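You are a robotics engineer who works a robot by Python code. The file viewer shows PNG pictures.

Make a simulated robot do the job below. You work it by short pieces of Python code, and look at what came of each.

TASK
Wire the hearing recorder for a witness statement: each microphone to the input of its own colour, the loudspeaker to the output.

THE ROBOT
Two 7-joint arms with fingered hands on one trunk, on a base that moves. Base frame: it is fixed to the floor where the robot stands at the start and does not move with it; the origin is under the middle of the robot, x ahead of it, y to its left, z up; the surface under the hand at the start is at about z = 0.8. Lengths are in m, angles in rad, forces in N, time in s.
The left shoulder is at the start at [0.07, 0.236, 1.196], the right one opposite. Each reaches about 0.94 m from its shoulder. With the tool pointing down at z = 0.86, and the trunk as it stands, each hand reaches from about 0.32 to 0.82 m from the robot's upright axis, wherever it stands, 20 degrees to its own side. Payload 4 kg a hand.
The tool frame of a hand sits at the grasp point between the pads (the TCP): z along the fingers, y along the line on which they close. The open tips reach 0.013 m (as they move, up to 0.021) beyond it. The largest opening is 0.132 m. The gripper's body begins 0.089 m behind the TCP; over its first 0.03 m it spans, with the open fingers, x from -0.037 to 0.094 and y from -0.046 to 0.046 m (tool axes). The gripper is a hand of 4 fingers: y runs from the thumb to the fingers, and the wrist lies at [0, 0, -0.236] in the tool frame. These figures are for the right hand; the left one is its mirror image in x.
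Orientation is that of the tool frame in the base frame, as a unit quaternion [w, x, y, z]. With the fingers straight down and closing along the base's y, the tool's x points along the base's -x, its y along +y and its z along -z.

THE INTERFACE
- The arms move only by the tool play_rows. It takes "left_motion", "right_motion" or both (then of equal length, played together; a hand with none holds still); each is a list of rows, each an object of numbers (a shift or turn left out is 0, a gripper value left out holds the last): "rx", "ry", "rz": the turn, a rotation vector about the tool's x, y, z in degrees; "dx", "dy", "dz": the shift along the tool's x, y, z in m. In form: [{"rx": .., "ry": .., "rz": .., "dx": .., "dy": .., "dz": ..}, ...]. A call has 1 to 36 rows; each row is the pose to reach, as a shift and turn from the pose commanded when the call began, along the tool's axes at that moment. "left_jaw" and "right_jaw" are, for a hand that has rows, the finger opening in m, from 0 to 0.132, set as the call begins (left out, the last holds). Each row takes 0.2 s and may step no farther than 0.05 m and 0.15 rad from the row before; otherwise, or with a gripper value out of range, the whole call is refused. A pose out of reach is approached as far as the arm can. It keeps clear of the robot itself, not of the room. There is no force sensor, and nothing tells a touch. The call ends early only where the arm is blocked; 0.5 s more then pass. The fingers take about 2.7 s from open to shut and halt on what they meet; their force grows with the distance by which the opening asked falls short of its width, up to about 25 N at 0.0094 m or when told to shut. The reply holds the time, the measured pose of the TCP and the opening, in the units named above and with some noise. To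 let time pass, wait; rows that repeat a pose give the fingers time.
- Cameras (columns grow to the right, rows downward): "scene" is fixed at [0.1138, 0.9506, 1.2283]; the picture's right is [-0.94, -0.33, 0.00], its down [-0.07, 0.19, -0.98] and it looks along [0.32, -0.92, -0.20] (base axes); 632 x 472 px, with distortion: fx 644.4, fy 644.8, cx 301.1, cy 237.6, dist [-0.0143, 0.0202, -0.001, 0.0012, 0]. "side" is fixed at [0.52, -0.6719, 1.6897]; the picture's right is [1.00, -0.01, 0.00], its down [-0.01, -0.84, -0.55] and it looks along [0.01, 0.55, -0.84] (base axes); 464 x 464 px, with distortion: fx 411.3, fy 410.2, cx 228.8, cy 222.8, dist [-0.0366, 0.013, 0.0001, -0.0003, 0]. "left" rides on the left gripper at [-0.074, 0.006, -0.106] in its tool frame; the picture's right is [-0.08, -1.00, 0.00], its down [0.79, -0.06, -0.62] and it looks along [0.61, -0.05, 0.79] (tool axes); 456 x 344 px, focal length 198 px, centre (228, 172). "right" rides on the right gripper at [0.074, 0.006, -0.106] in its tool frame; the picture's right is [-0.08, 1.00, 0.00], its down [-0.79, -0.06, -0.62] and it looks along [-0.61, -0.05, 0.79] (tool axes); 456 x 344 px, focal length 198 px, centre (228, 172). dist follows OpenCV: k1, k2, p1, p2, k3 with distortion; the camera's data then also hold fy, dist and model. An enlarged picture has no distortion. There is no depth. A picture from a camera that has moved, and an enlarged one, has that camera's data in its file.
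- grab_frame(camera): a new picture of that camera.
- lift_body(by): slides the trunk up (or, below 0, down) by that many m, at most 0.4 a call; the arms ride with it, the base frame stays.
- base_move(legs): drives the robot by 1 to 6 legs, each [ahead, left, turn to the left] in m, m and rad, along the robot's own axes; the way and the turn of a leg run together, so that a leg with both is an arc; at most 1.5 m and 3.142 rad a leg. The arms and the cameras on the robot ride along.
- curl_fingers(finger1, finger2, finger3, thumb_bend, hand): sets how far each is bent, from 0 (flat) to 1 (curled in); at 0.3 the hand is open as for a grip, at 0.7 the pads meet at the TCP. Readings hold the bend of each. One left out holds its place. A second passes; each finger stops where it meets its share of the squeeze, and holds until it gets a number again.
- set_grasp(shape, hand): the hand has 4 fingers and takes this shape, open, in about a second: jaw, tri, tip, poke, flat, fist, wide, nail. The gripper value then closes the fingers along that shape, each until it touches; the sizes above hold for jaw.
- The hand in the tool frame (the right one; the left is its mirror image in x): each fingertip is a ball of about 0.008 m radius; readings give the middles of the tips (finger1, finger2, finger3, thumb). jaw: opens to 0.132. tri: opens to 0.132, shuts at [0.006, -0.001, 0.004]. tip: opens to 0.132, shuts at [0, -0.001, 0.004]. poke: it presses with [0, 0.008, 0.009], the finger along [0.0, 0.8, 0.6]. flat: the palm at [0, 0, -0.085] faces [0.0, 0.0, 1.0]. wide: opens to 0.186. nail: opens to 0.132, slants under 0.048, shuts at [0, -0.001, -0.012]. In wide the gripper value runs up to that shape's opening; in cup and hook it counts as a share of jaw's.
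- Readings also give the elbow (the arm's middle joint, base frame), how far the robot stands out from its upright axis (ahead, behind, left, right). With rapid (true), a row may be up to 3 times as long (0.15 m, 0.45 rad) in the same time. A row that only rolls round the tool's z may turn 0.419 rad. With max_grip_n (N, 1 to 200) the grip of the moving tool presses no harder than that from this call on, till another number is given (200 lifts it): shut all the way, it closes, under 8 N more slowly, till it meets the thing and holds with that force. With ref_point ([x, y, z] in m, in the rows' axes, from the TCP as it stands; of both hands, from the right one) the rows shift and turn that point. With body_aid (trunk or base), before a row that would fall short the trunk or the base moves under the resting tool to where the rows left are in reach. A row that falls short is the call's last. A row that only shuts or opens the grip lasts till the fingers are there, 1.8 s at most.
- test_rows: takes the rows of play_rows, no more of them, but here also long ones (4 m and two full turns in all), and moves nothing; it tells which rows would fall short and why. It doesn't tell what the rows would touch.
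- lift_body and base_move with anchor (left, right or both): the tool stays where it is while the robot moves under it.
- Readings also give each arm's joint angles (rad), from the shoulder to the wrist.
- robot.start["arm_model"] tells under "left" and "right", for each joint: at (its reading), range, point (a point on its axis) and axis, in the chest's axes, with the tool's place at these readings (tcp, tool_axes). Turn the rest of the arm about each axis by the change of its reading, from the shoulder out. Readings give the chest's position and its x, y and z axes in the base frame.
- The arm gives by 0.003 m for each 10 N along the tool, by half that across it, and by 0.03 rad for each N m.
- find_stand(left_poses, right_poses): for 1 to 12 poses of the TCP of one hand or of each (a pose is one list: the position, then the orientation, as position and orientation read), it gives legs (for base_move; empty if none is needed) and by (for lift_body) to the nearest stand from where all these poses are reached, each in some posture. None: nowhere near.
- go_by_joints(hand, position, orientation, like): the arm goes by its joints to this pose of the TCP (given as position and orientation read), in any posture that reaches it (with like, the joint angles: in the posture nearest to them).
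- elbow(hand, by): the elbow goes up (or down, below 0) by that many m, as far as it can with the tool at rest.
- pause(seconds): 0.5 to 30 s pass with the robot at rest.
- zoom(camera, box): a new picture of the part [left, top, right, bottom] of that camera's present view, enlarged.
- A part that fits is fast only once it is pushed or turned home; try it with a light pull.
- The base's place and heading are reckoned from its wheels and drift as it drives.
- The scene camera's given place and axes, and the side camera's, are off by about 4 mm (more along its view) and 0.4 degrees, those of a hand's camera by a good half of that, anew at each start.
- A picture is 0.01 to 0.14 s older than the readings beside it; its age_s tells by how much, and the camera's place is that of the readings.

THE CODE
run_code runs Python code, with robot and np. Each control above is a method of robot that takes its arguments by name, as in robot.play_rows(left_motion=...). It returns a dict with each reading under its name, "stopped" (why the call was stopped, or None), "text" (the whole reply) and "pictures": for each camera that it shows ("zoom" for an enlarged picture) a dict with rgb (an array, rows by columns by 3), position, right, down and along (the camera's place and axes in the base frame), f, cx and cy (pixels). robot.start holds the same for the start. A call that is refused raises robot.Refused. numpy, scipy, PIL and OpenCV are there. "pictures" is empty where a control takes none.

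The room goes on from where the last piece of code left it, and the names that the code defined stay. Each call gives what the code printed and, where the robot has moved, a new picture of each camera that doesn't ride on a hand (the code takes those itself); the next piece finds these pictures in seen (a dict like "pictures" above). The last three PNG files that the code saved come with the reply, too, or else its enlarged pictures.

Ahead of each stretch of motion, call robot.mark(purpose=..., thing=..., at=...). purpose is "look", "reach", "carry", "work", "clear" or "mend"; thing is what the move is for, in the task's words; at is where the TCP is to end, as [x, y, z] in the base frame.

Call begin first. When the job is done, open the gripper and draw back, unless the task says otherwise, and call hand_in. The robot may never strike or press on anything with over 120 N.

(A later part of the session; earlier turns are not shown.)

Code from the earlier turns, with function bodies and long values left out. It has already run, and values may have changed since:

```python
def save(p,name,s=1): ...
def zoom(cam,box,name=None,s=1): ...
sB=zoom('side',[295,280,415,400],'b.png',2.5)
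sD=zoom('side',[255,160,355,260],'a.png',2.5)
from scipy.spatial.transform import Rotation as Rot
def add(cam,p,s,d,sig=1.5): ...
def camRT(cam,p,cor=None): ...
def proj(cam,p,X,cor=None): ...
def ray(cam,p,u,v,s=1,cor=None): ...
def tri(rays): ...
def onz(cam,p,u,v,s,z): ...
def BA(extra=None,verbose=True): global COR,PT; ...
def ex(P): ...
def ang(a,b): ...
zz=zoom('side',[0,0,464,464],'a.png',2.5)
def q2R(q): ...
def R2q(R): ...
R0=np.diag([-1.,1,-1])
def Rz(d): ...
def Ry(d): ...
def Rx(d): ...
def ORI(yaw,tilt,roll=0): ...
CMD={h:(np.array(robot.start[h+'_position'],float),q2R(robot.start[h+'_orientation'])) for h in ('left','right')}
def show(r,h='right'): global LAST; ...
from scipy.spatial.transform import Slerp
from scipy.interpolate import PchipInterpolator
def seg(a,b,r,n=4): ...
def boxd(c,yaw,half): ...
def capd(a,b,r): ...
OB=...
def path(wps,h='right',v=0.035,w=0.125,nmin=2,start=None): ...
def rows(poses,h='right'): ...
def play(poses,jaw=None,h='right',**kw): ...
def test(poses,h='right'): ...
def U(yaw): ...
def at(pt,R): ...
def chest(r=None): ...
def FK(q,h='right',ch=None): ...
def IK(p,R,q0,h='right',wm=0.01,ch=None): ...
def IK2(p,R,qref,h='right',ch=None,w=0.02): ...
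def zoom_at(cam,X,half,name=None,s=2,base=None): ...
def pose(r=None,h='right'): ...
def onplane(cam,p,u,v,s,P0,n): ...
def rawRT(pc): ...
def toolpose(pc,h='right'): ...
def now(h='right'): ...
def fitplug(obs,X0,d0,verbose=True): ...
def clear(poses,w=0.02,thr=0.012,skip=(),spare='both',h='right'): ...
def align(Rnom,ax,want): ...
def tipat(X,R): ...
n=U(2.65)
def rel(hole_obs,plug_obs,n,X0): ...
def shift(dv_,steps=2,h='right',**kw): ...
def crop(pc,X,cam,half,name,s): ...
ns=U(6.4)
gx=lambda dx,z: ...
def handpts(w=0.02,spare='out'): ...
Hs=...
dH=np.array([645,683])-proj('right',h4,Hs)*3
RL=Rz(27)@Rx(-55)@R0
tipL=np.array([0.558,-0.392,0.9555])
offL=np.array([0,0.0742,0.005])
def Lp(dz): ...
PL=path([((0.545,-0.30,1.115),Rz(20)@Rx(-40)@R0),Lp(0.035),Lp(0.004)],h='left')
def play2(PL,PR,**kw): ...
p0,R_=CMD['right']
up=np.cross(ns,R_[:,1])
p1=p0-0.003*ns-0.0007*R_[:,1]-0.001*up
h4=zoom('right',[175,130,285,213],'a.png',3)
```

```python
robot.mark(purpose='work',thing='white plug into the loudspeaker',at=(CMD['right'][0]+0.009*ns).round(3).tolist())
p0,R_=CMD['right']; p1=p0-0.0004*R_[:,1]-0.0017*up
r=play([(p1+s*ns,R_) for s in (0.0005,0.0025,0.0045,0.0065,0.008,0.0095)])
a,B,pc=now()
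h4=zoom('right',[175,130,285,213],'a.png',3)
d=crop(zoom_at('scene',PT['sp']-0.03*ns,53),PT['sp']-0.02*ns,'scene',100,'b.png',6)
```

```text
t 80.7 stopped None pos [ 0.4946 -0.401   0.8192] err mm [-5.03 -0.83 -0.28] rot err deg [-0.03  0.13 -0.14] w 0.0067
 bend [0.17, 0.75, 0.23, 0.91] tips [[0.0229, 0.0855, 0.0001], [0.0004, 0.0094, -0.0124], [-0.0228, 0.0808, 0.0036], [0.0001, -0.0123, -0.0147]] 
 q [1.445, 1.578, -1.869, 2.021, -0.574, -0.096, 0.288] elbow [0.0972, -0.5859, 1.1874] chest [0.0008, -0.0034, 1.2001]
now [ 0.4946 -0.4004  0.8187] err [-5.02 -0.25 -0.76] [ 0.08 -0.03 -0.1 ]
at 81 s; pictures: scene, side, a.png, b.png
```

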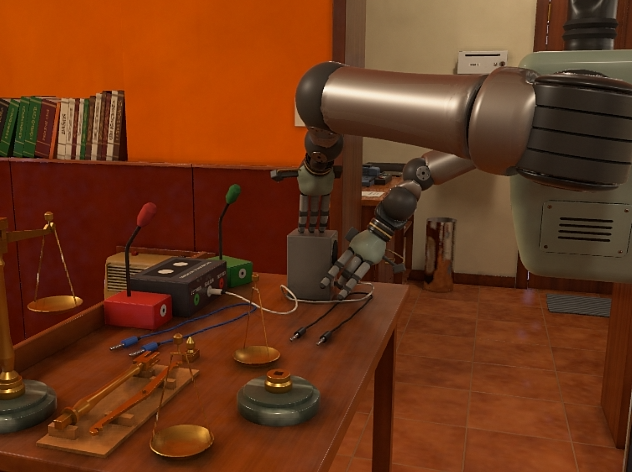

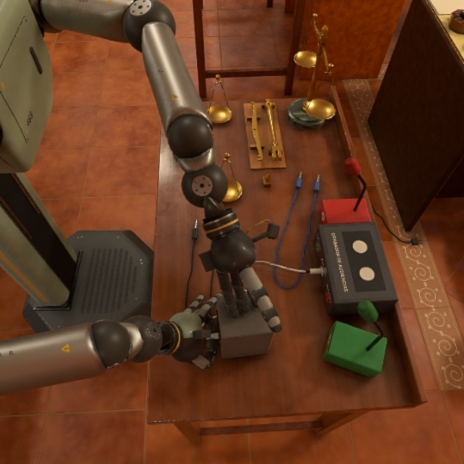

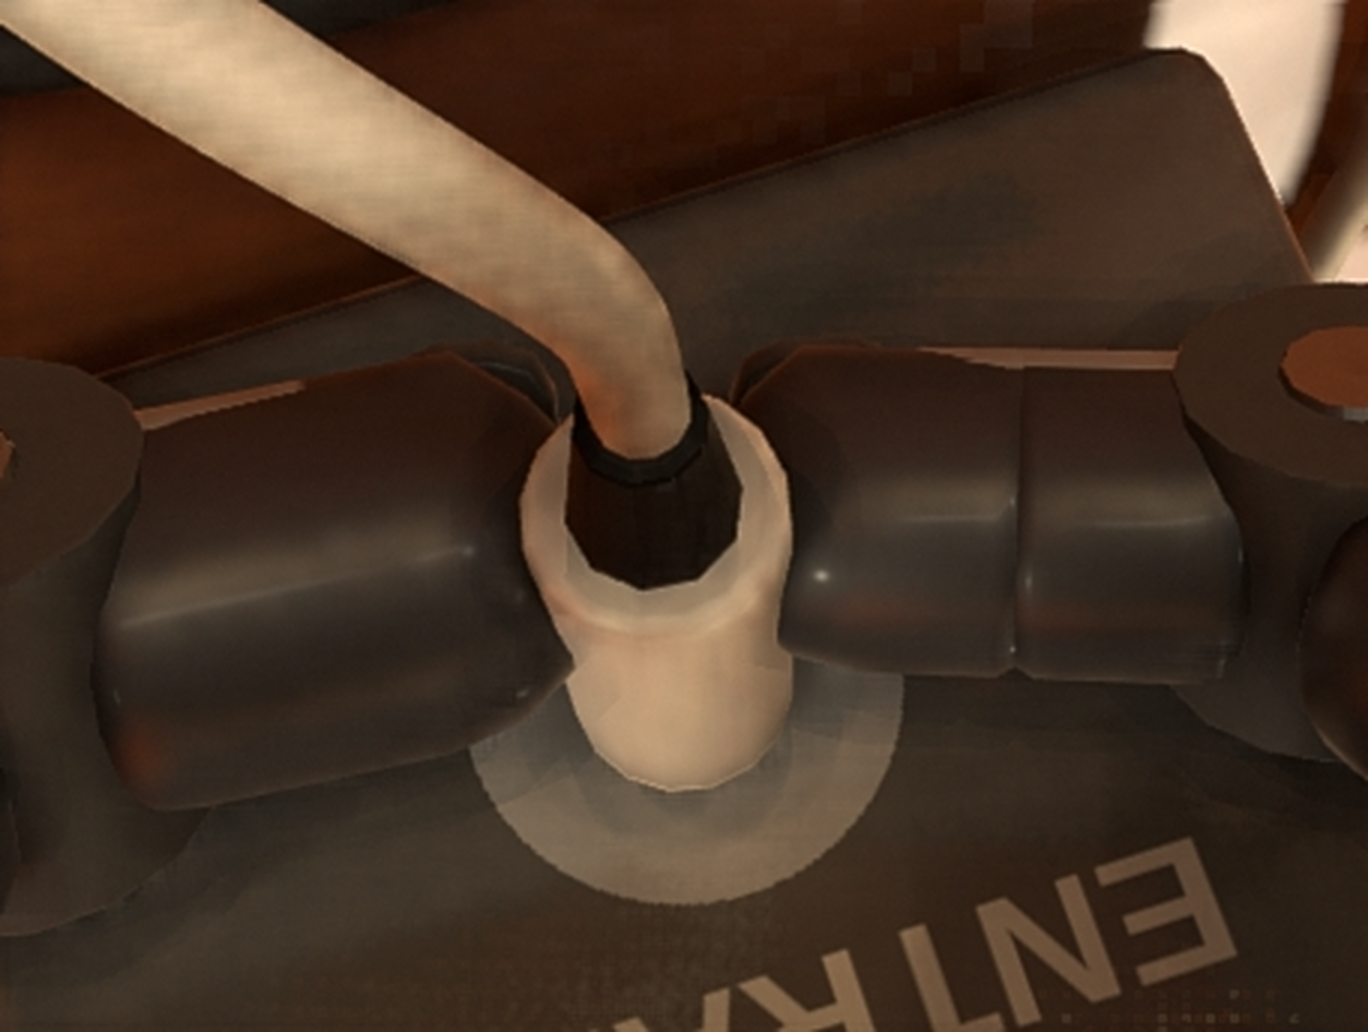

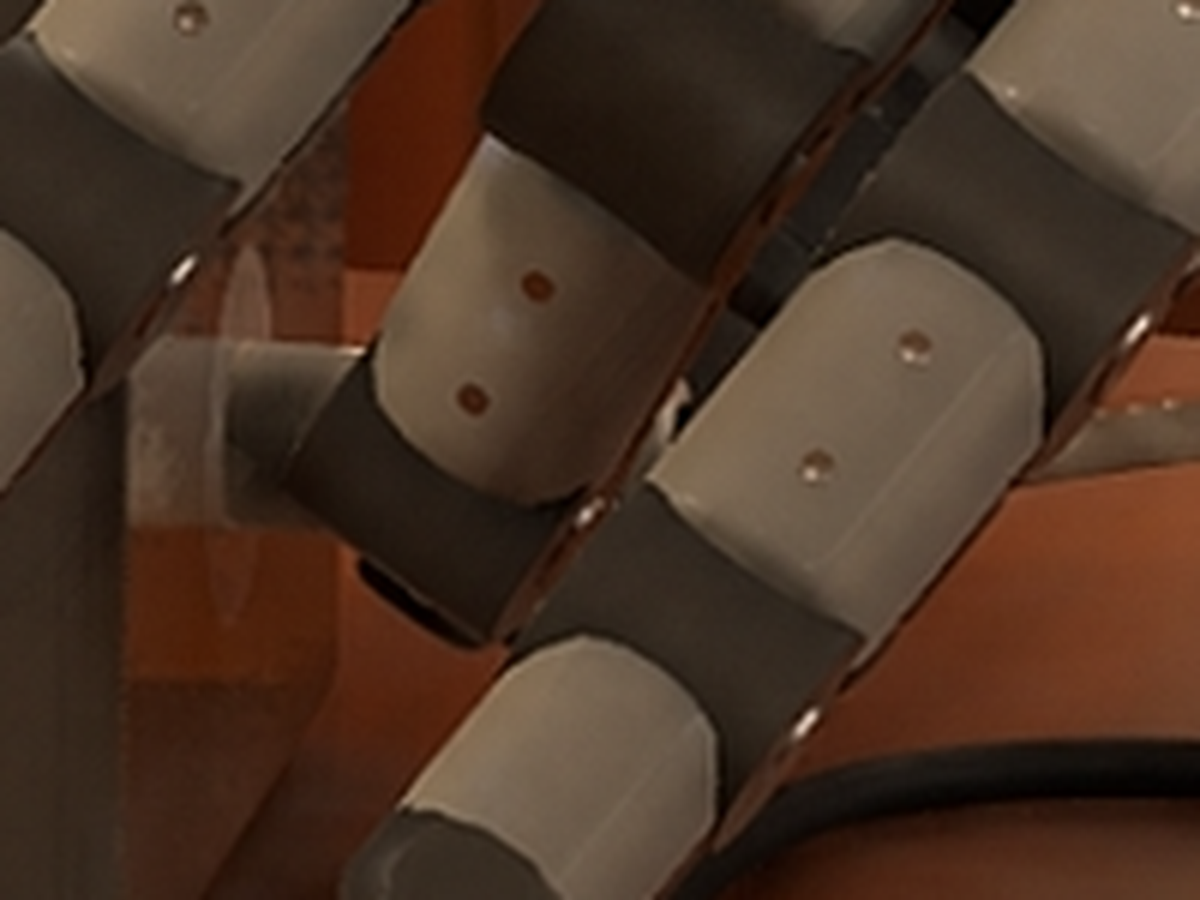

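```python
p0,R_=CMD['right']
r=play([(p0-s*ns,R_) for s in (0.003,0.0055,0.0068)])
a,B,pc=now()
d=crop(zoom_at('scene',PT['sp']-0.03*ns,53),PT['sp']-0.02*ns,'scene',100,'b.png',4)
print('lip',onz('side',sB,905,340,2.5,0.8),onz('side',sB,1120,1130,2.5,0.8),onz('side',sD,975,440,2.5,0.8))
print('table edge',onz('side',zz,371,1050,2.5,0.8),onz('side',zz,410,263,2.5,0.8))
print('leg foot',onz('side',zz,485,1100,2.5,0.0),'base front',[onz('side',zz,u,v,2.5,z) for u,v,z in [(380,800,0.25),(305,887,0.25),(145,887,0.25)]])
print(LAST['stands out'])
```

```text
t 81.7 stopped None pos [ 0.4936 -0.401   0.8195] err mm [ 0.73 -0.07  0.02] rot err deg [-0.04 -0.25 -0.08] w 0.0057
 bend [0.16, 0.74, 0.23, 0.91] tips [[0.0229, 0.0855, 0.0001], [0.0004, 0.0094, -0.0124], [-0.0228, 0.0808, 0.0036], [0.0001, -0.0123, -0.0147]] 
 q [1.442, 1.59, -1.868, 2.03, -0.571, -0.096, 0.281] elbow [0.095, -0.5808, 1.1874] chest [0.0012, -0.0034, 1.1997]
now [ 0.4929 -0.4     0.8192] err [ 0.02  0.88 -0.26] [ 0.08 -0.18  0.03]
lip [ 0.8898 -0.3512  0.8   ] [ 0.8969 -0.526   0.8   ] [ 0.826  -0.0214  0.8   ]
table edge [ 0.3643 -0.5668  0.8   ] [0.3234 0.355  0.8   ]
leg foot [ 0.3979 -0.5402  0.    ] base front [array([ 0.247 , -0.1686,  0.25  ]), array([ 0.1535, -0.2936,  0.25  ]), array([-0.071 , -0.2918,  0.25  ])]
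[0.62, 0.288, 0.308, 0.653]
at 82 s; pictures: scene, side, b.png
```

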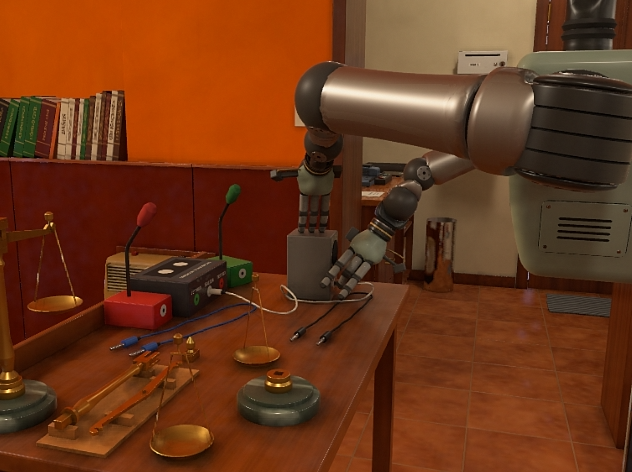

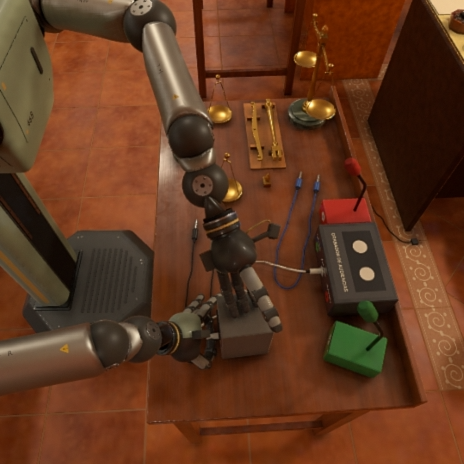

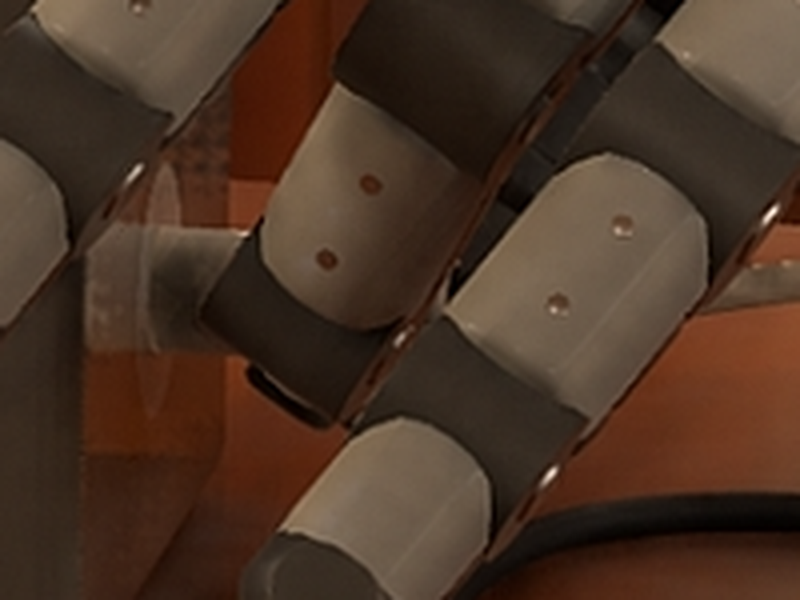

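```python
My=np.diag([1.,-1,1]); Mx=np.diag([-1.,1,1])
def ORIL(yaw,th,ph=0): return My@ORI(-yaw,th,ph)@Mx
PINS={'tip':np.array([0,-0.0005,0.004]),'nail':np.array([0,-0.0025,-0.0118])}
def atS(pt,R,sh): return (np.array(pt)-R@PINS[sh],R)
nG=U(-21.3); nR=U(2.5)
OB['spk']=boxd([.5558,-.3967,.873],6.4,[.0515,.043,.073]); OB['disc']=boxd(PT['sp']+[0,0,0.068]+0.0018*ns,6.4,[.0015,.031,.031])
OB['lip']=boxd([.894,-.2,.82],2.5,[.01,.6,.025])
for k in ('lhand','lbody','lcam'): OB.pop(k,None)
TL=dict(bF=atS([.767,.01,.811],ORIL(74,17,-1.5),'tip'),rR=atS(PT['rR']-0.019*n,ORIL(2.6,17,22),'tip'),
  bN=atS([.717,.025,.811],ORIL(74,18,-1.5),'tip'),mR=atS(PT['mR']-0.012*nR,ORIL(2.5,18,42),'tip'),
  kF=atS([.495,-.14,.811],ORIL(86,18,-1.5),'tip'),mG0=atS(PT['mG']-0.052*nG,ORIL(-21.3,18,30),'tip'),mG=atS(PT['mG']-0.019*nG,ORIL(-21.3,18,30),'tip'))
TR=dict(kN=atS([.443,-.137,.81],ORI(86,20,3.4),'nail'),rG=atS(PT['rG']-0.02*n,ORI(2.6,20,16),'nail'))
Rst=ORI(-10,10,50); TR['steady']=(np.array([0.785,-0.447,0.865])-Rst@np.array([0,-0.07,0.006]),Rst)
SHAPE='tip'
for k,v in TL.items(): print(k,clear([v],0.011,0.012,skip=('table',),h='left'))
SHAPE='nail'
for k in ('kN','rG'): print(k,clear([TR[k]],0.011,0.012,skip=('table',)))
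def stand(bx,by,hd,dz): return (np.array([bx+0.006,by,1.198+dz]),Rz(hd))
qL0=np.array([1.5,.5,-1.8,.9,-.9,.4,1.5]); qR0=np.array([1.5,.8,-1.8,1.2,-.9,.4,0])
for st in [(0,-.2,0,0),(0,-.3,0,0),(0.05,-.25,0,0),(0.05,-.3,0,0),(0.03,-.2,-12,0),(0.06,-.25,-8,-0.05),(0.06,-.32,0,-0.05)]:
    ch=stand(*st); out=[]
    for k,v in TL.items(): q,e,m=IK(*v,qL0,'left',ch=ch); out.append((k,round(e*100,1),round(m,2)))
    for k,v in TR.items(): q,e,m=IK(*v,qR0,'right',ch=ch); out.append((k,round(e*100,1),round(m,2)))
    print(st,' '.join('%s:%s/%s'%o for o in out))
```

```text
bF {('f1', 'rm'): (0.0051, 0), ('f1', 'lip'): (0.011, 0), ('f3', 'lip'): (-0.0036, 0), ('wrist', 'rhead'): (-0.0047, 0)}
rR {('f2', 'rec'): (0.0097, 0), ('th', 'rec'): (0.0088, 0), ('th', 'wplug'): (0.0076, 0), ('f3', 'gm'): (0.0081, 0)}
bN {}
mR {('f2', 'rm'): (0.0033, 0), ('th', 'rm'): (0.0025, 0), ('f1', 'rec'): (-0.0019, 0), ('f3', 'rec'): (0.0069, 0)}
kF {}
mG0 {('cam', 'spk'): (0.0117, 0)}
mG {('f2', 'gm'): (0.0098, 0), ('th', 'rec'): (0.0055, 0), ('th', 'gm'): (0.009, 0), ('cam', 'spk'): (0.0114, 0)}
kN {}
rG {('f2', 'rec'): (0.0106, 0), ('th', 'rec'): (0.0104, 0), ('th', 'wplug'): (0.0033, 0), ('f3', 'rec'): (0.0101, 0)}
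(0, -0.2, 0, 0) bF:33.4/0.0 rR:0.0/0.29 bN:0.0/0.04 mR:0.0/0.67 kF:0.0/0.0 mG0:0.0/0.16 mG:4.4/0.0 kN:0.0/0.5 rG:0.0/0.48 steady:0.0/0.58
(0, -0.3, 0, 0) bF:26.3/0.0 rR:0.0/0.51 bN:0.0/0.19 mR:0.0/0.66 kF:0.0/0.06 mG0:0.0/0.5 mG:0.0/0.33 kN:0.0/0.43 rG:0.0/0.26 steady:0.0/0.68
(0.05, -0.25, 0, 0) bF:0.0/0.17 rR:0.0/0.5 bN:0.0/0.18 mR:0.0/0.68 kF:16.5/0.0 mG0:0.0/0.5 mG:0.0/0.38 kN:0.0/0.49 rG:0.0/0.47 steady:0.0/0.66
(0.05, -0.3, 0, 0) bF:0.0/0.2 rR:0.0/0.51 bN:0.0/0.19 mR:0.0/0.67 kF:8.0/0.0 mG0:0.0/0.58 mG:0.0/0.53 kN:0.0/0.43 rG:0.0/0.41 steady:0.0/0.67
(0.03, -0.2, -12, 0) bF:0.0/0.15 rR:0.0/0.5 bN:0.0/0.17 mR:0.0/0.72 kF:36.7/0.0 mG0:0.0/0.59 mG:0.0/0.57 kN:0.0/0.47 rG:0.0/0.28 steady:0.0/0.47
(0.06, -0.25, -8, -0.05) bF:0.0/0.16 rR:0.0/0.48 bN:0.0/0.17 mR:0.0/0.67 kF:44.0/0.0 mG0:0.0/0.57 mG:0.0/0.57 kN:0.0/0.42 rG:0.0/0.35 steady:0.0/0.64
(0.06, -0.32, 0, -0.05) bF:0.0/0.15 rR:0.0/0.5 bN:0.0/0.18 mR:0.0/0.64 kF:12.6/0.0 mG0:0.0/0.57 mG:0.0/0.57 kN:0.0/0.37 rG:0.0/0.37 steady:0.0/0.66
at 82 s; pictures: none, as the robot has not moved
```

```python
TL['bF']=atS([.759,.012,.811],ORIL(74,13,-1.5),'tip'); TL['rR']=atS(PT['rR']-0.019*n,ORIL(2.6,13,23),'tip')
TL['kF']=atS([.495,-.14,.811],ORIL(86,12,-1.5),'tip'); TL['kFup']=atS([.495,-.14,.88],ORIL(86,12,-1.5),'tip'); TL['bNup']=atS([.717,.025,.88],ORIL(74,18,-1.5),'tip');TL['bFup']=atS([.759,.012,.89],ORIL(74,13,-1.5),'tip')
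TL['mG0']=atS(PT['mG']-0.052*nG,ORIL(-21.3,12,32),'tip'); TL['mG']=atS(PT['mG']-0.019*nG,ORIL(-21.3,12,32),'tip')
SHAPE='tip'
for k in ('bF','rR','mG0','mG'): print(k,clear([TL[k]],0.011,0.014,skip=('table',),h='left'))
for st in [(0.03,-.3,0,0),(0.04,-.3,0,0.05),(0.03,-.3,0,-0.06),(0.04,-.34,0,0),(0.04,-.34,0,-0.06),(0.06,-.36,4,0),(0.06,-.32,5,0)]:
    ch=stand(*st); out=[]
    for k,v in TL.items(): q,e,m=IK(*v,qL0,'left',ch=ch); out.append((k,round(e*100,1),round(m,2)))
    for k,v in TR.items(): q,e,m=IK(*v,qR0,'right',ch=ch); out.append((k,round(e*100,1),round(m,2)))
    print(st,' '.join('%s:%s/%s'%o for o in out))
ch=stand(0.04,-.32,0,0)
for k,v in TL.items(): q,e,m=IK(*v,qL0,'left',ch=ch); print(k,q.round(2),FK(q,'left',ch)[2][3])
```

```text
bF {('f1', 'rm'): (0.0094, 0), ('f3', 'lip'): (0.0038, 0), ('wrist', 'rhead'): (0.0121, 0)}
rR {('f2', 'rec'): (0.0097, 0), ('th', 'rec'): (0.0088, 0), ('th', 'wplug'): (0.0072, 0), ('f3', 'rec'): (0.0126, 0), ('f3', 'gm'): (0.0079, 0)}
mG0 {}
mG {('f2', 'gm'): (0.0099, 0), ('th', 'rec'): (0.0007, 0), ('th', 'gm'): (0.0089, 0)}
(0.03, -0.3, 0, 0) bF:1.7/0.0 rR:0.0/0.51 bN:0.0/0.17 mR:0.0/0.67 kF:0.0/0.02 mG0:0.0/0.5 mG:0.0/0.33 kFup:0.0/0.0 bNup:0.0/0.16 bFup:0.0/0.0 kN:0.0/0.43 rG:0.0/0.36 steady:0.0/0.67
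(0.04, -0.3, 0, 0.05) bF:0.5/0.0 rR:0.0/0.53 bN:0.0/0.19 mR:0.0/0.7 kF:0.0/0.04 mG0:0.0/0.48 mG:0.0/0.32 kFup:0.0/0.0 bNup:0.0/0.18 bFup:0.0/0.18 kN:0.0/0.44 rG:0.0/0.36 steady:0.0/0.69
(0.03, -0.3, 0, -0.06) bF:0.0/0.0 rR:0.0/0.49 bN:0.0/0.16 mR:0.0/0.63 kF:0.0/0.0 mG0:0.0/0.53 mG:0.0/0.38 kFup:0.0/0.0 bNup:0.0/0.14 bFup:1.6/0.0 kN:0.0/0.44 rG:0.0/0.38 steady:0.0/0.64
(0.04, -0.34, 0, 0) bF:0.0/0.12 rR:0.0/0.51 bN:0.0/0.18 mR:0.0/0.66 kF:0.0/0.06 mG0:0.0/0.56 mG:0.0/0.49 kFup:0.0/0.04 bNup:0.0/0.16 bFup:0.0/0.14 kN:0.0/0.32 rG:0.0/0.25 steady:0.0/0.68
(0.04, -0.34, 0, -0.06) bF:0.0/0.16 rR:0.0/0.49 bN:0.0/0.17 mR:0.0/0.62 kF:0.0/0.04 mG0:0.0/0.55 mG:0.0/0.53 kFup:0.0/0.05 bNup:0.0/0.14 bFup:0.0/0.02 kN:0.0/0.32 rG:0.0/0.27 steady:0.0/0.65
(0.06, -0.36, 4, 0) bF:0.0/0.16 rR:0.0/0.51 bN:0.0/0.19 mR:0.0/0.65 kF:0.0/0.09 mG0:0.0/0.56 mG:0.0/0.48 kFup:0.0/0.06 bNup:0.0/0.17 bFup:0.0/0.18 kN:0.0/0.34 rG:0.0/0.35 steady:0.0/0.69
(0.06, -0.32, 5, 0) bF:0.0/0.11 rR:0.0/0.51 bN:0.0/0.19 mR:0.0/0.66 kF:0.0/0.02 mG0:0.0/0.48 mG:0.0/0.33 kFup:0.0/0.0 bNup:0.0/0.18 bFup:0.0/0.14 kN:0.0/0.47 rG:0.0/0.45 steady:0.0/0.68
bF [ 1.58  0.13 -2.43  0.48 -1.19  0.52  1.77] [ 0.4599 -0.0586  1.1772]
rR [ 1.48  0.31 -1.68  1.2  -0.96  0.02  0.98] [ 0.4509 -0.0053  1.1635]
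bN [ 1.65  0.37 -2.15  0.95 -1.28  0.08  1.89] [0.4464 0.0179 1.2069]
mR [ 1.25  0.79 -1.44  1.16 -0.8   0.36  0.57] [0.3667 0.1426 1.1189]
kF [ 1.83  0.39 -2.18  1.94 -1.23  0.05  2.98] [0.4361 0.0272 1.2678]
mG0 [ 1.46  0.18 -1.72  1.01 -0.91  0.37  0.62] [ 0.4574 -0.0512  1.1561]
mG [ 1.48  0.03 -1.82  0.75 -0.88  0.53  0.58] [ 0.4589 -0.1017  1.1613]
kFup [ 2.03  0.4  -2.19  2.02 -1.22  0.21  3.  ] [0.416  0.0281 1.3296]
bNup [ 1.82  0.36 -2.27  1.05 -1.3   0.22  1.94] [0.44   0.0186 1.2629]
bFup [ 1.74  0.17 -2.41  0.6  -1.29  0.54  1.74] [ 0.4575 -0.0455  1.2342]
at 82 s; pictures: none, as the robot has not moved
```

```python
sr=robot.start['pictures']['right']
print('wall foot',onz('right',sr,64,124,1,0.0),onz('right',sr,2,137,1,0.0))
def spin(p_wps,Ra,yawa,Rb,yawb,n_,tiltend=0.55):
    Ta=Ra@(Rz(yawa)@R0).T; Tb=Rb@(Rz(yawb)@R0).T; sl=Slerp([0,1],Rot.from_matrix([Ta,Tb]))
    k=np.minimum(np.minimum(np.arange(1,n_+1),np.arange(n_,0,-1))/2.0,1); t=np.cumsum(k)/k.sum()
    Pp=PchipInterpolator([w[0] for w in p_wps],np.array([w[1] for w in p_wps]))
    return [(Pp(x),sl(min(1,x/tiltend)).as_matrix()@Rz(yawa+(yawb-yawa)*x)@R0) for x in t]
pL,RL_=CMD['left']
up1=[(pL+[0,0,z],RL_) for z in (0.008,0.022)]
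RLend=ORIL(60,13,0)
PL=up1+spin([(0,up1[-1][0]),(0.15,(0.57,-0.39,1.085)),(0.6,(0.57,-0.18,1.08)),(1,(0.62,-0.04,1.05))],RL_,27,RLend,240,31,0.7)
A=[CMD['left']]+PL; print(len(PL),max(Rot.from_matrix(x[1].T@y[1]).magnitude() for x,y in zip(A,A[1:])),max(np.linalg.norm(x[0]-y[0]) for x,y in zip(A,A[1:])))
SHAPE='tip'; print(clear(PL[2:],0.13,0.03,h='left',spare='in'))
pR,RR_=CMD['right']
PR=[(pR,RR_)]*3+path([(pR+[-0.008,-0.004,0.022],RR_),((0.455,-0.42,0.90),ORI(4,24,15)),((0.43,-0.43,0.99),ORI(0,15,20))],v=0.022)
SHAPE='nail'; print(len(PR),clear(PR,0.022,0.012,spare='out'))
PR=PR+[PR[-1]]*(len(PL)-len(PR))
print(robot.test_rows(left_motion=rows(PL,'left'),right_motion=rows(PR,'right'))['text'])
```

```text
wall foot [ 0.7793 -1.4366  0.    ] [ 0.8364 -1.905   0.    ]
33 0.1303891827080277 0.017589461769104888
{('f2', 'spk'): (0.0202, 0), ('f1', 'spk'): (0.0199, 0), ('f3', 'spk'): (0.0221, 0)}
13 {('f2', 'spk'): (0.0091, 0), ('th', 'spk'): (0.0088, 0)}
left hand would fall short: row 5, 6, 7, 8, 9, 10, 11, 12, 13, 14, 15, 16, 17, 18, 19, 20, 21, 22, 23, 24, 25, 26, 27, 28, 29, 30, 31, 32, 33 (row 5: joint 2 at its end (1 is at the shoulder); short by 0.01 m and 0.087 rad; the last pose is in reach with the trunk moved by 0.05 m; with body_aid the robot looks for a place from which the rows are in reach)
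left fingertips at the last pose, as now bent (base frame): [[0.673, -0.094, 1.042], [0.684, -0.074, 1.046], [0.696, -0.056, 1.052], [0.554, 0.0, 1.048]]
right fingertips at the last pose, as now bent (base frame): [[0.408, -0.347, 1.014], [0.427, -0.425, 1.004], [0.453, -0.355, 1.021], [0.426, -0.447, 0.998]]
at 82 s; pictures: scene, side
```

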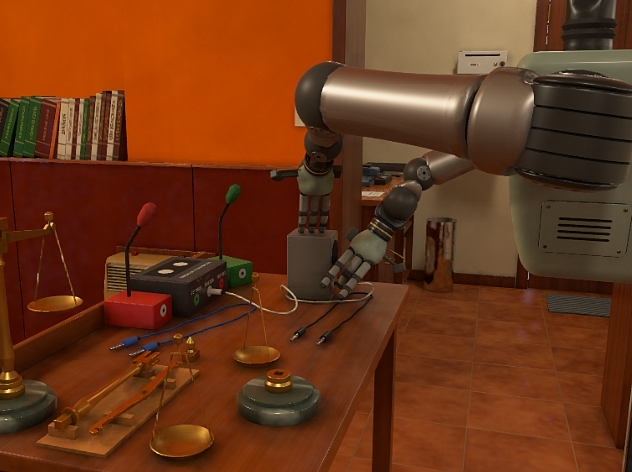

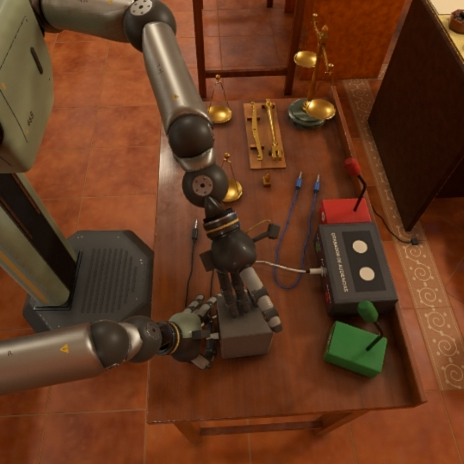

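```python
up1=[(pL+[0,0.002,0.008],RL_),(pL+[0,0.012,0.024],RL_)]
RLend=ORIL(35,5,0)
PL=up1+spin([(0,up1[-1][0]),(0.15,(0.555,-0.30,1.075)),(0.5,(0.555,-0.09,1.075)),(1,(0.59,0.03,1.05))],RL_,27,RLend,215,25,0.75)
A=[CMD['left']]+PL; print(len(PL),max(Rot.from_matrix(x[1].T@y[1]).magnitude() for x,y in zip(A,A[1:])),max(np.linalg.norm(x[0]-y[0]) for x,y in zip(A,A[1:])))
SHAPE='tip'; print(clear(PL[2:],0.13,0.04,h='left',spare='in'))
PR=PR[:len(PL)]
print(robot.test_rows(left_motion=rows(PL,'left'),right_motion=rows(PR,'right'))['text'])
```

```text
27 0.14489346918599016 0.03689495724684917
{('f2', 'spk'): (0.0237, 0), ('f1', 'spk'): (0.0221, 0), ('f3', 'spk'): (0.0242, 0)}
left hand would fall short: row 26, 27 (row 26: joint 3, 7 at its end (1 is at the shoulder); short by 0.002 m and 1.152 rad; another posture of the arm reaches the last pose; with body_aid the robot looks for a place from which the rows are in reach)
left fingertips at the last pose, as now bent (base frame): [[0.613, -0.042, 1.045], [0.632, -0.029, 1.046], [0.651, -0.017, 1.049], [0.546, 0.094, 1.047]]
right fingertips at the last pose, as now bent (base frame): [[0.408, -0.347, 1.014], [0.427, -0.425, 1.004], [0.453, -0.355, 1.021], [0.426, -0.447, 0.998]]
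at 82 s; pictures: scene, side
```

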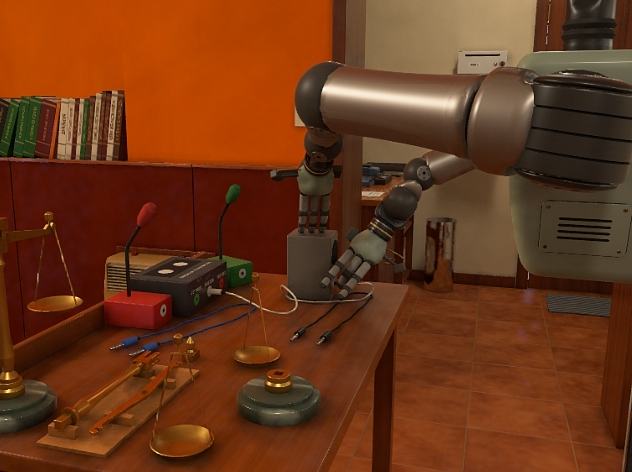

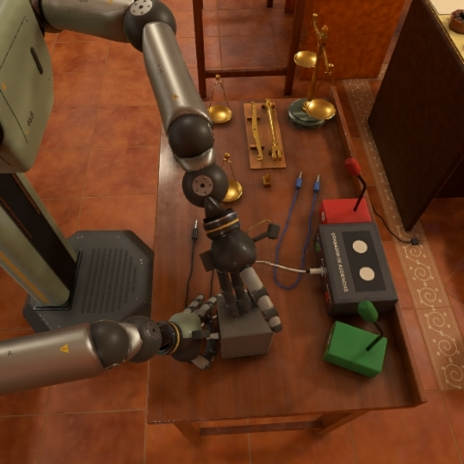

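```python
RLend=ORIL(18,5,0)
PL=up1+spin([(0,up1[-1][0]),(0.15,(0.555,-0.30,1.075)),(0.5,(0.555,-0.09,1.075)),(1,(0.60,0.02,1.05))],RL_,27,RLend,198,23,0.75)
PR=PR[:len(PL)]
t_=robot.test_rows(left_motion=rows(PL,'left'),right_motion=rows(PR,'right'))['text']; print(t_[:200])
assert 'fall short' not in t_
robot.mark(purpose='clear',thing='white plug and loudspeaker',at=PR[-1][0].round(3).tolist())
r=play2(PL,PR,right_jaw=0.024)
d=zoom_at('scene',[0.53,-0.4,0.84],70,'a.png',2)
e=zoom('side',[160,150,400,390],'b.png',2.5)
```

```text
every row is in reach
left fingertips at the last pose, as now bent (base frame): [[0.601, -0.056, 1.045], [0.623, -0.049, 1.046], [0.645, -0.043, 1.049], [0.576, 0.094, 1.047]]
right fingertips at th
t 87.3 stopped None pos [0.5999 0.0212 1.0512] err mm [-0.1  1.2  1.2] rot err deg [-0.08 -0.12 -0.04] w 0.1315
 bend [0.3, 0.3, 0.3, 0.27] tips [[-0.0224, 0.074, 0.0056], [-0.0004, 0.0738, 0.0047], [0.0238, 0.0734, 0.005], [0.0, -0.0757, 0.0038]] 
 q [2.178, 0.051, -2.072, 1.318, -1.276, 0.609, 1.532] elbow [0.3657, 0.2253, 1.3853] chest [0.0042, -0.0023, 1.2029]
t 87.3 stopped None pos [ 0.4288 -0.4291  0.9894] err mm [-1.2  0.9 -0.6] rot err deg [0.1  0.15 0.12] w 0.0248
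 bend [0.02, 0.68, 0.01, 0.52] tips [[0.0233, 0.1023, -0.0125], [0.0008, 0.0205, -0.0102], [-0.0225, 0.1033, -0.0118], [0.0002, -0.0209, -0.0126]] 
 q [1.695, 1.651, -1.422, 2.032, -1.429, 0.319, 0.494] elbow [0.0699, -0.5833, 1.2062] chest [0.0042, -0.0023, 1.2029]
at 87 s; pictures: scene, side, a.png, b.png
```

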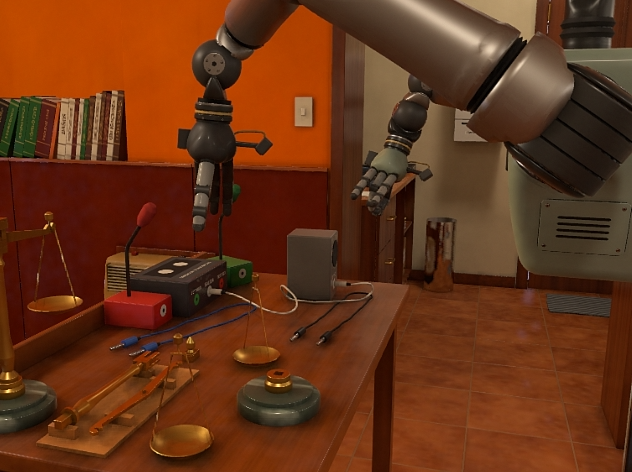

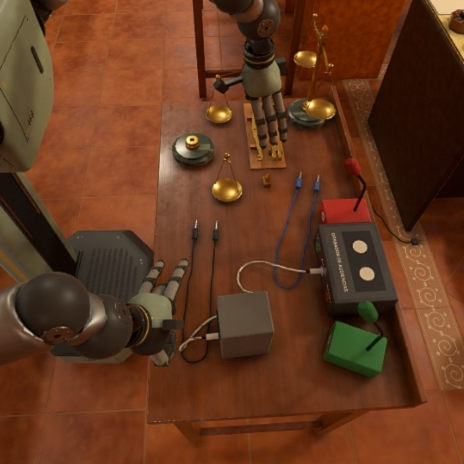

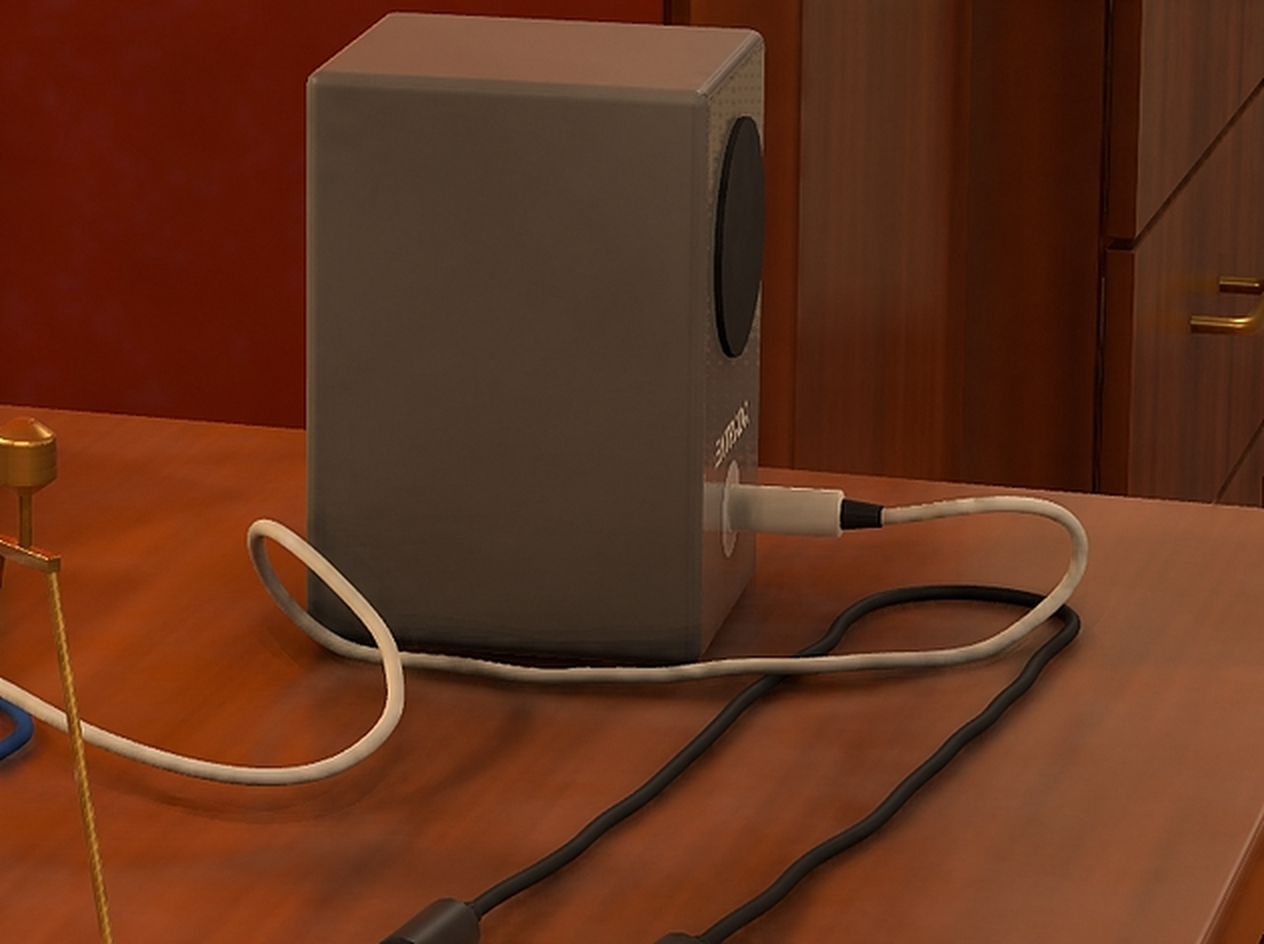

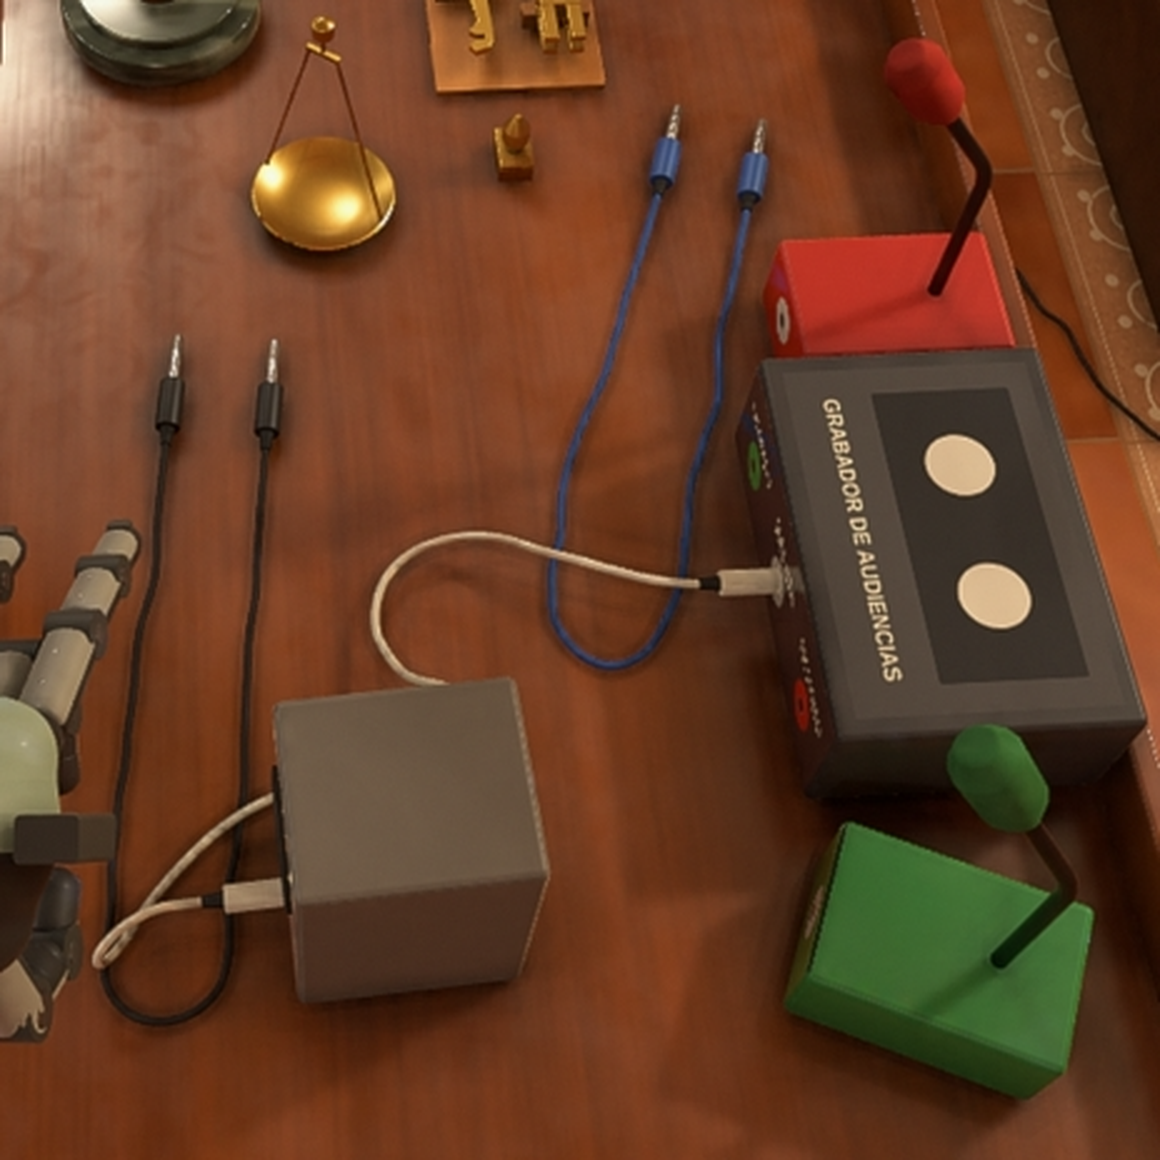

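```python
hl0=zoom_at('left',[0.76,-0.10,0.83],100,'a.png',3)
robot.mark(purpose='reach',thing='plug of the blue lead',at=[0.76,0.012,0.815])
r=robot.base_move(legs=[[0.06,-0.36,0.0]],anchor='left'); print(r['text'])
hl1=zoom_at('left',[0.76,-0.10,0.83],100,'b.png',3)
```

```text
time: 95.0
left_position: [0.6009, 0.0174, 1.0507]
left_orientation: [-0.006, 0.987, 0.156, 0.042]
left_width: 0.1315
left_shape: jaw
left_bend: [0.3, 0.3, 0.3, 0.27]
left_fingertips: [[-0.0224, 0.074, 0.0056], [-0.0004, 0.0738, 0.0047], [0.0238, 0.0734, 0.005], [0.0, -0.0757, 0.0038]]
left_joint angles: [2.466, 0.845, -2.395, 1.714, -1.358, 0.456, 1.012]
left_elbow: [0.3059, 0.1172, 1.3799]
right_position: [0.4904, -0.7938, 0.9905]
right_orientation: [0.128, 0.022, 0.976, 0.173]
right_width: 0.0248
right_shape: nail
right_bend: [0.02, 0.68, 0.01, 0.52]
right_fingertips: [[0.0233, 0.1023, -0.0125], [0.0008, 0.0205, -0.0102], [-0.0225, 0.1033, -0.0118], [0.0002, -0.0209, -0.0126]]
right_joint angles: [1.696, 1.649, -1.421, 2.026, -1.433, 0.323, 0.49]
right_elbow: [0.1331, -0.9449, 1.2048]
trunk travel left (down, up): [-0.679, 0.261]
robot x, y, heading: [0.0576, -0.3651, 0.004]
stands out: [0.596, 0.288, 0.565, 0.651]
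chest position: [0.0643, -0.3649, 1.201]
chest axes: [[1.0, -0.0007, -0.0023], [0.0007, 1.0, 0.0008], [0.0023, -0.0008, 1.0]]
at 95 s; pictures: scene, side, a.png, b.png
```

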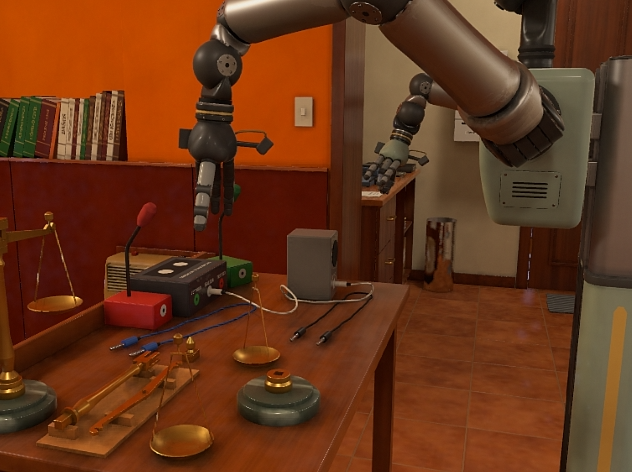

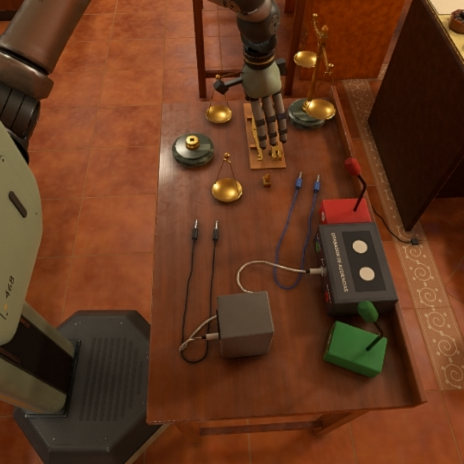

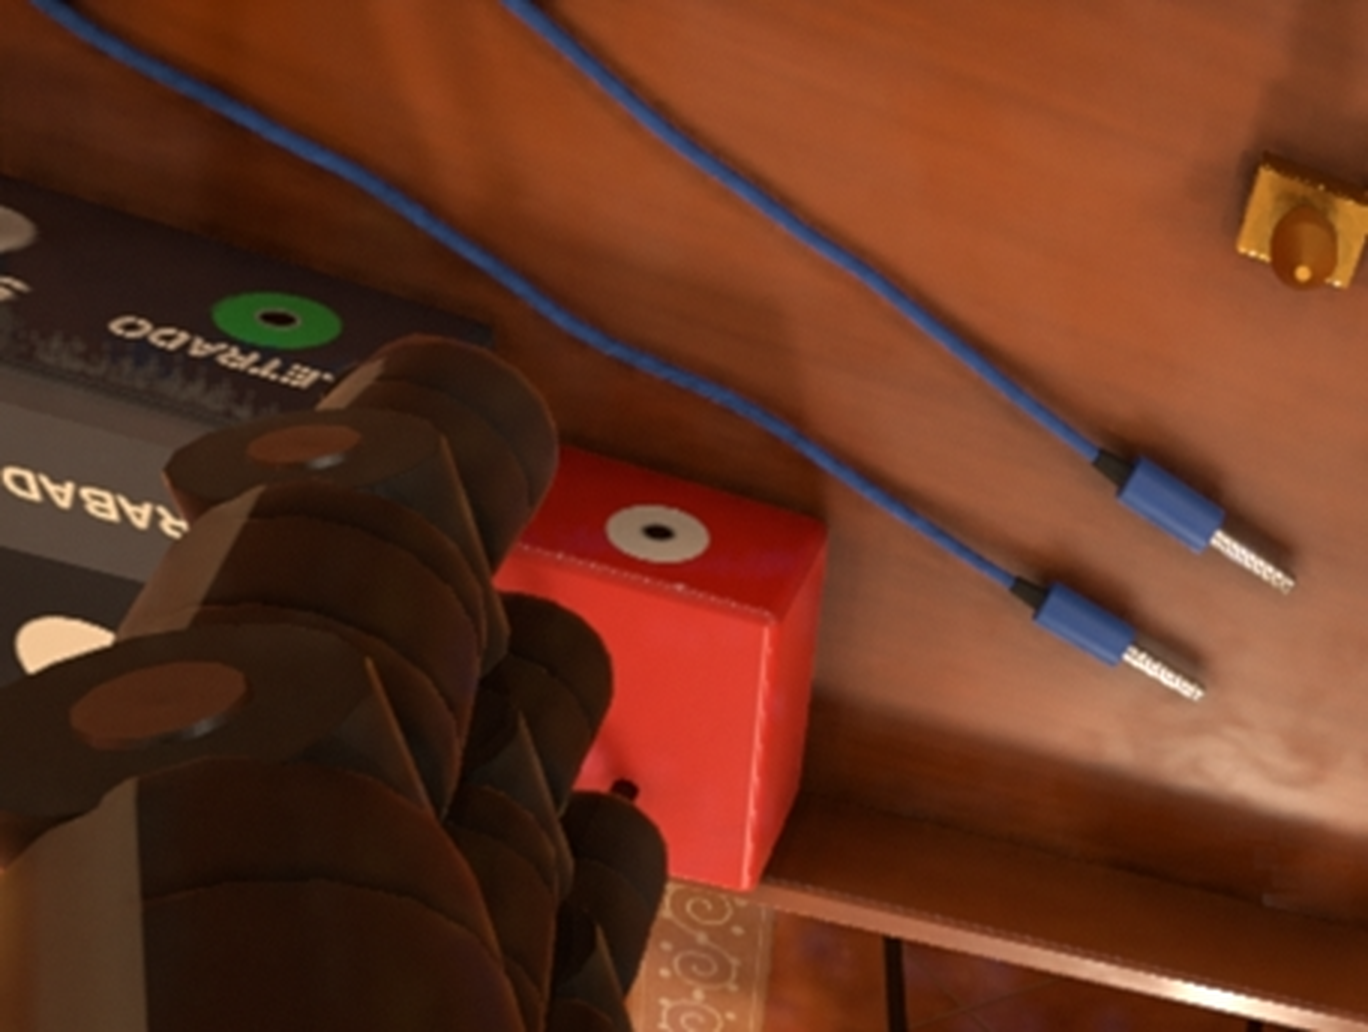

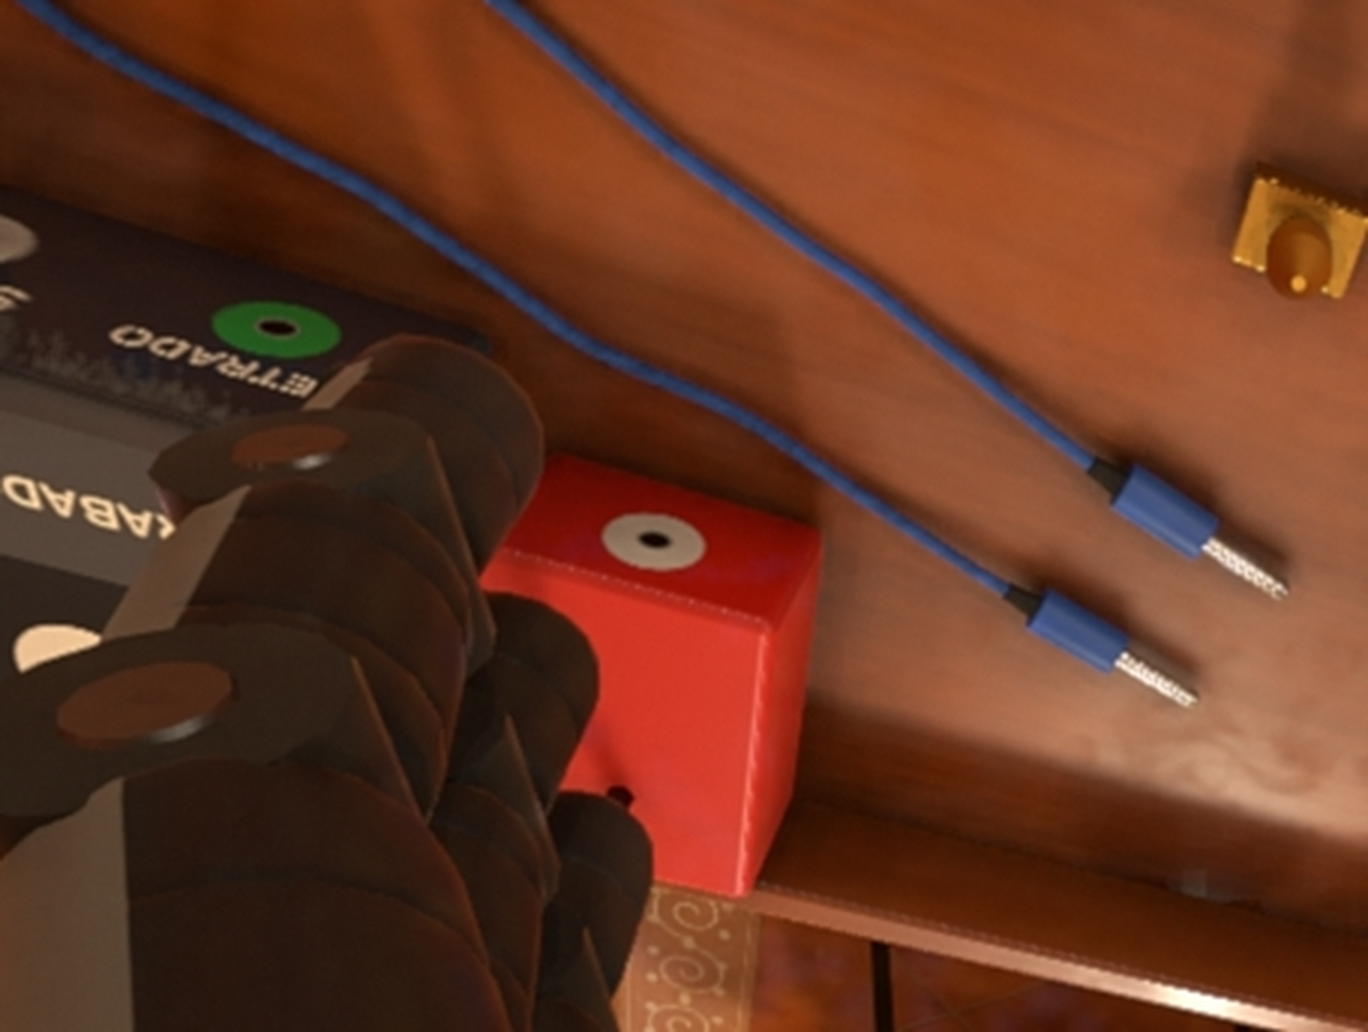

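```python
import inspect
ps=robot.grab_frame(camera='side')['pictures']['side']; save(ps,'a.png',2)
pc=robot.grab_frame(camera='scene')['pictures']['scene']; save(pc,'b.png',1.6)
pl=robot.grab_frame(camera='left')['pictures']['left']; save(pl,'c.png',2.4)
```

```text
at 95 s; pictures: a.png, b.png, c.png
```

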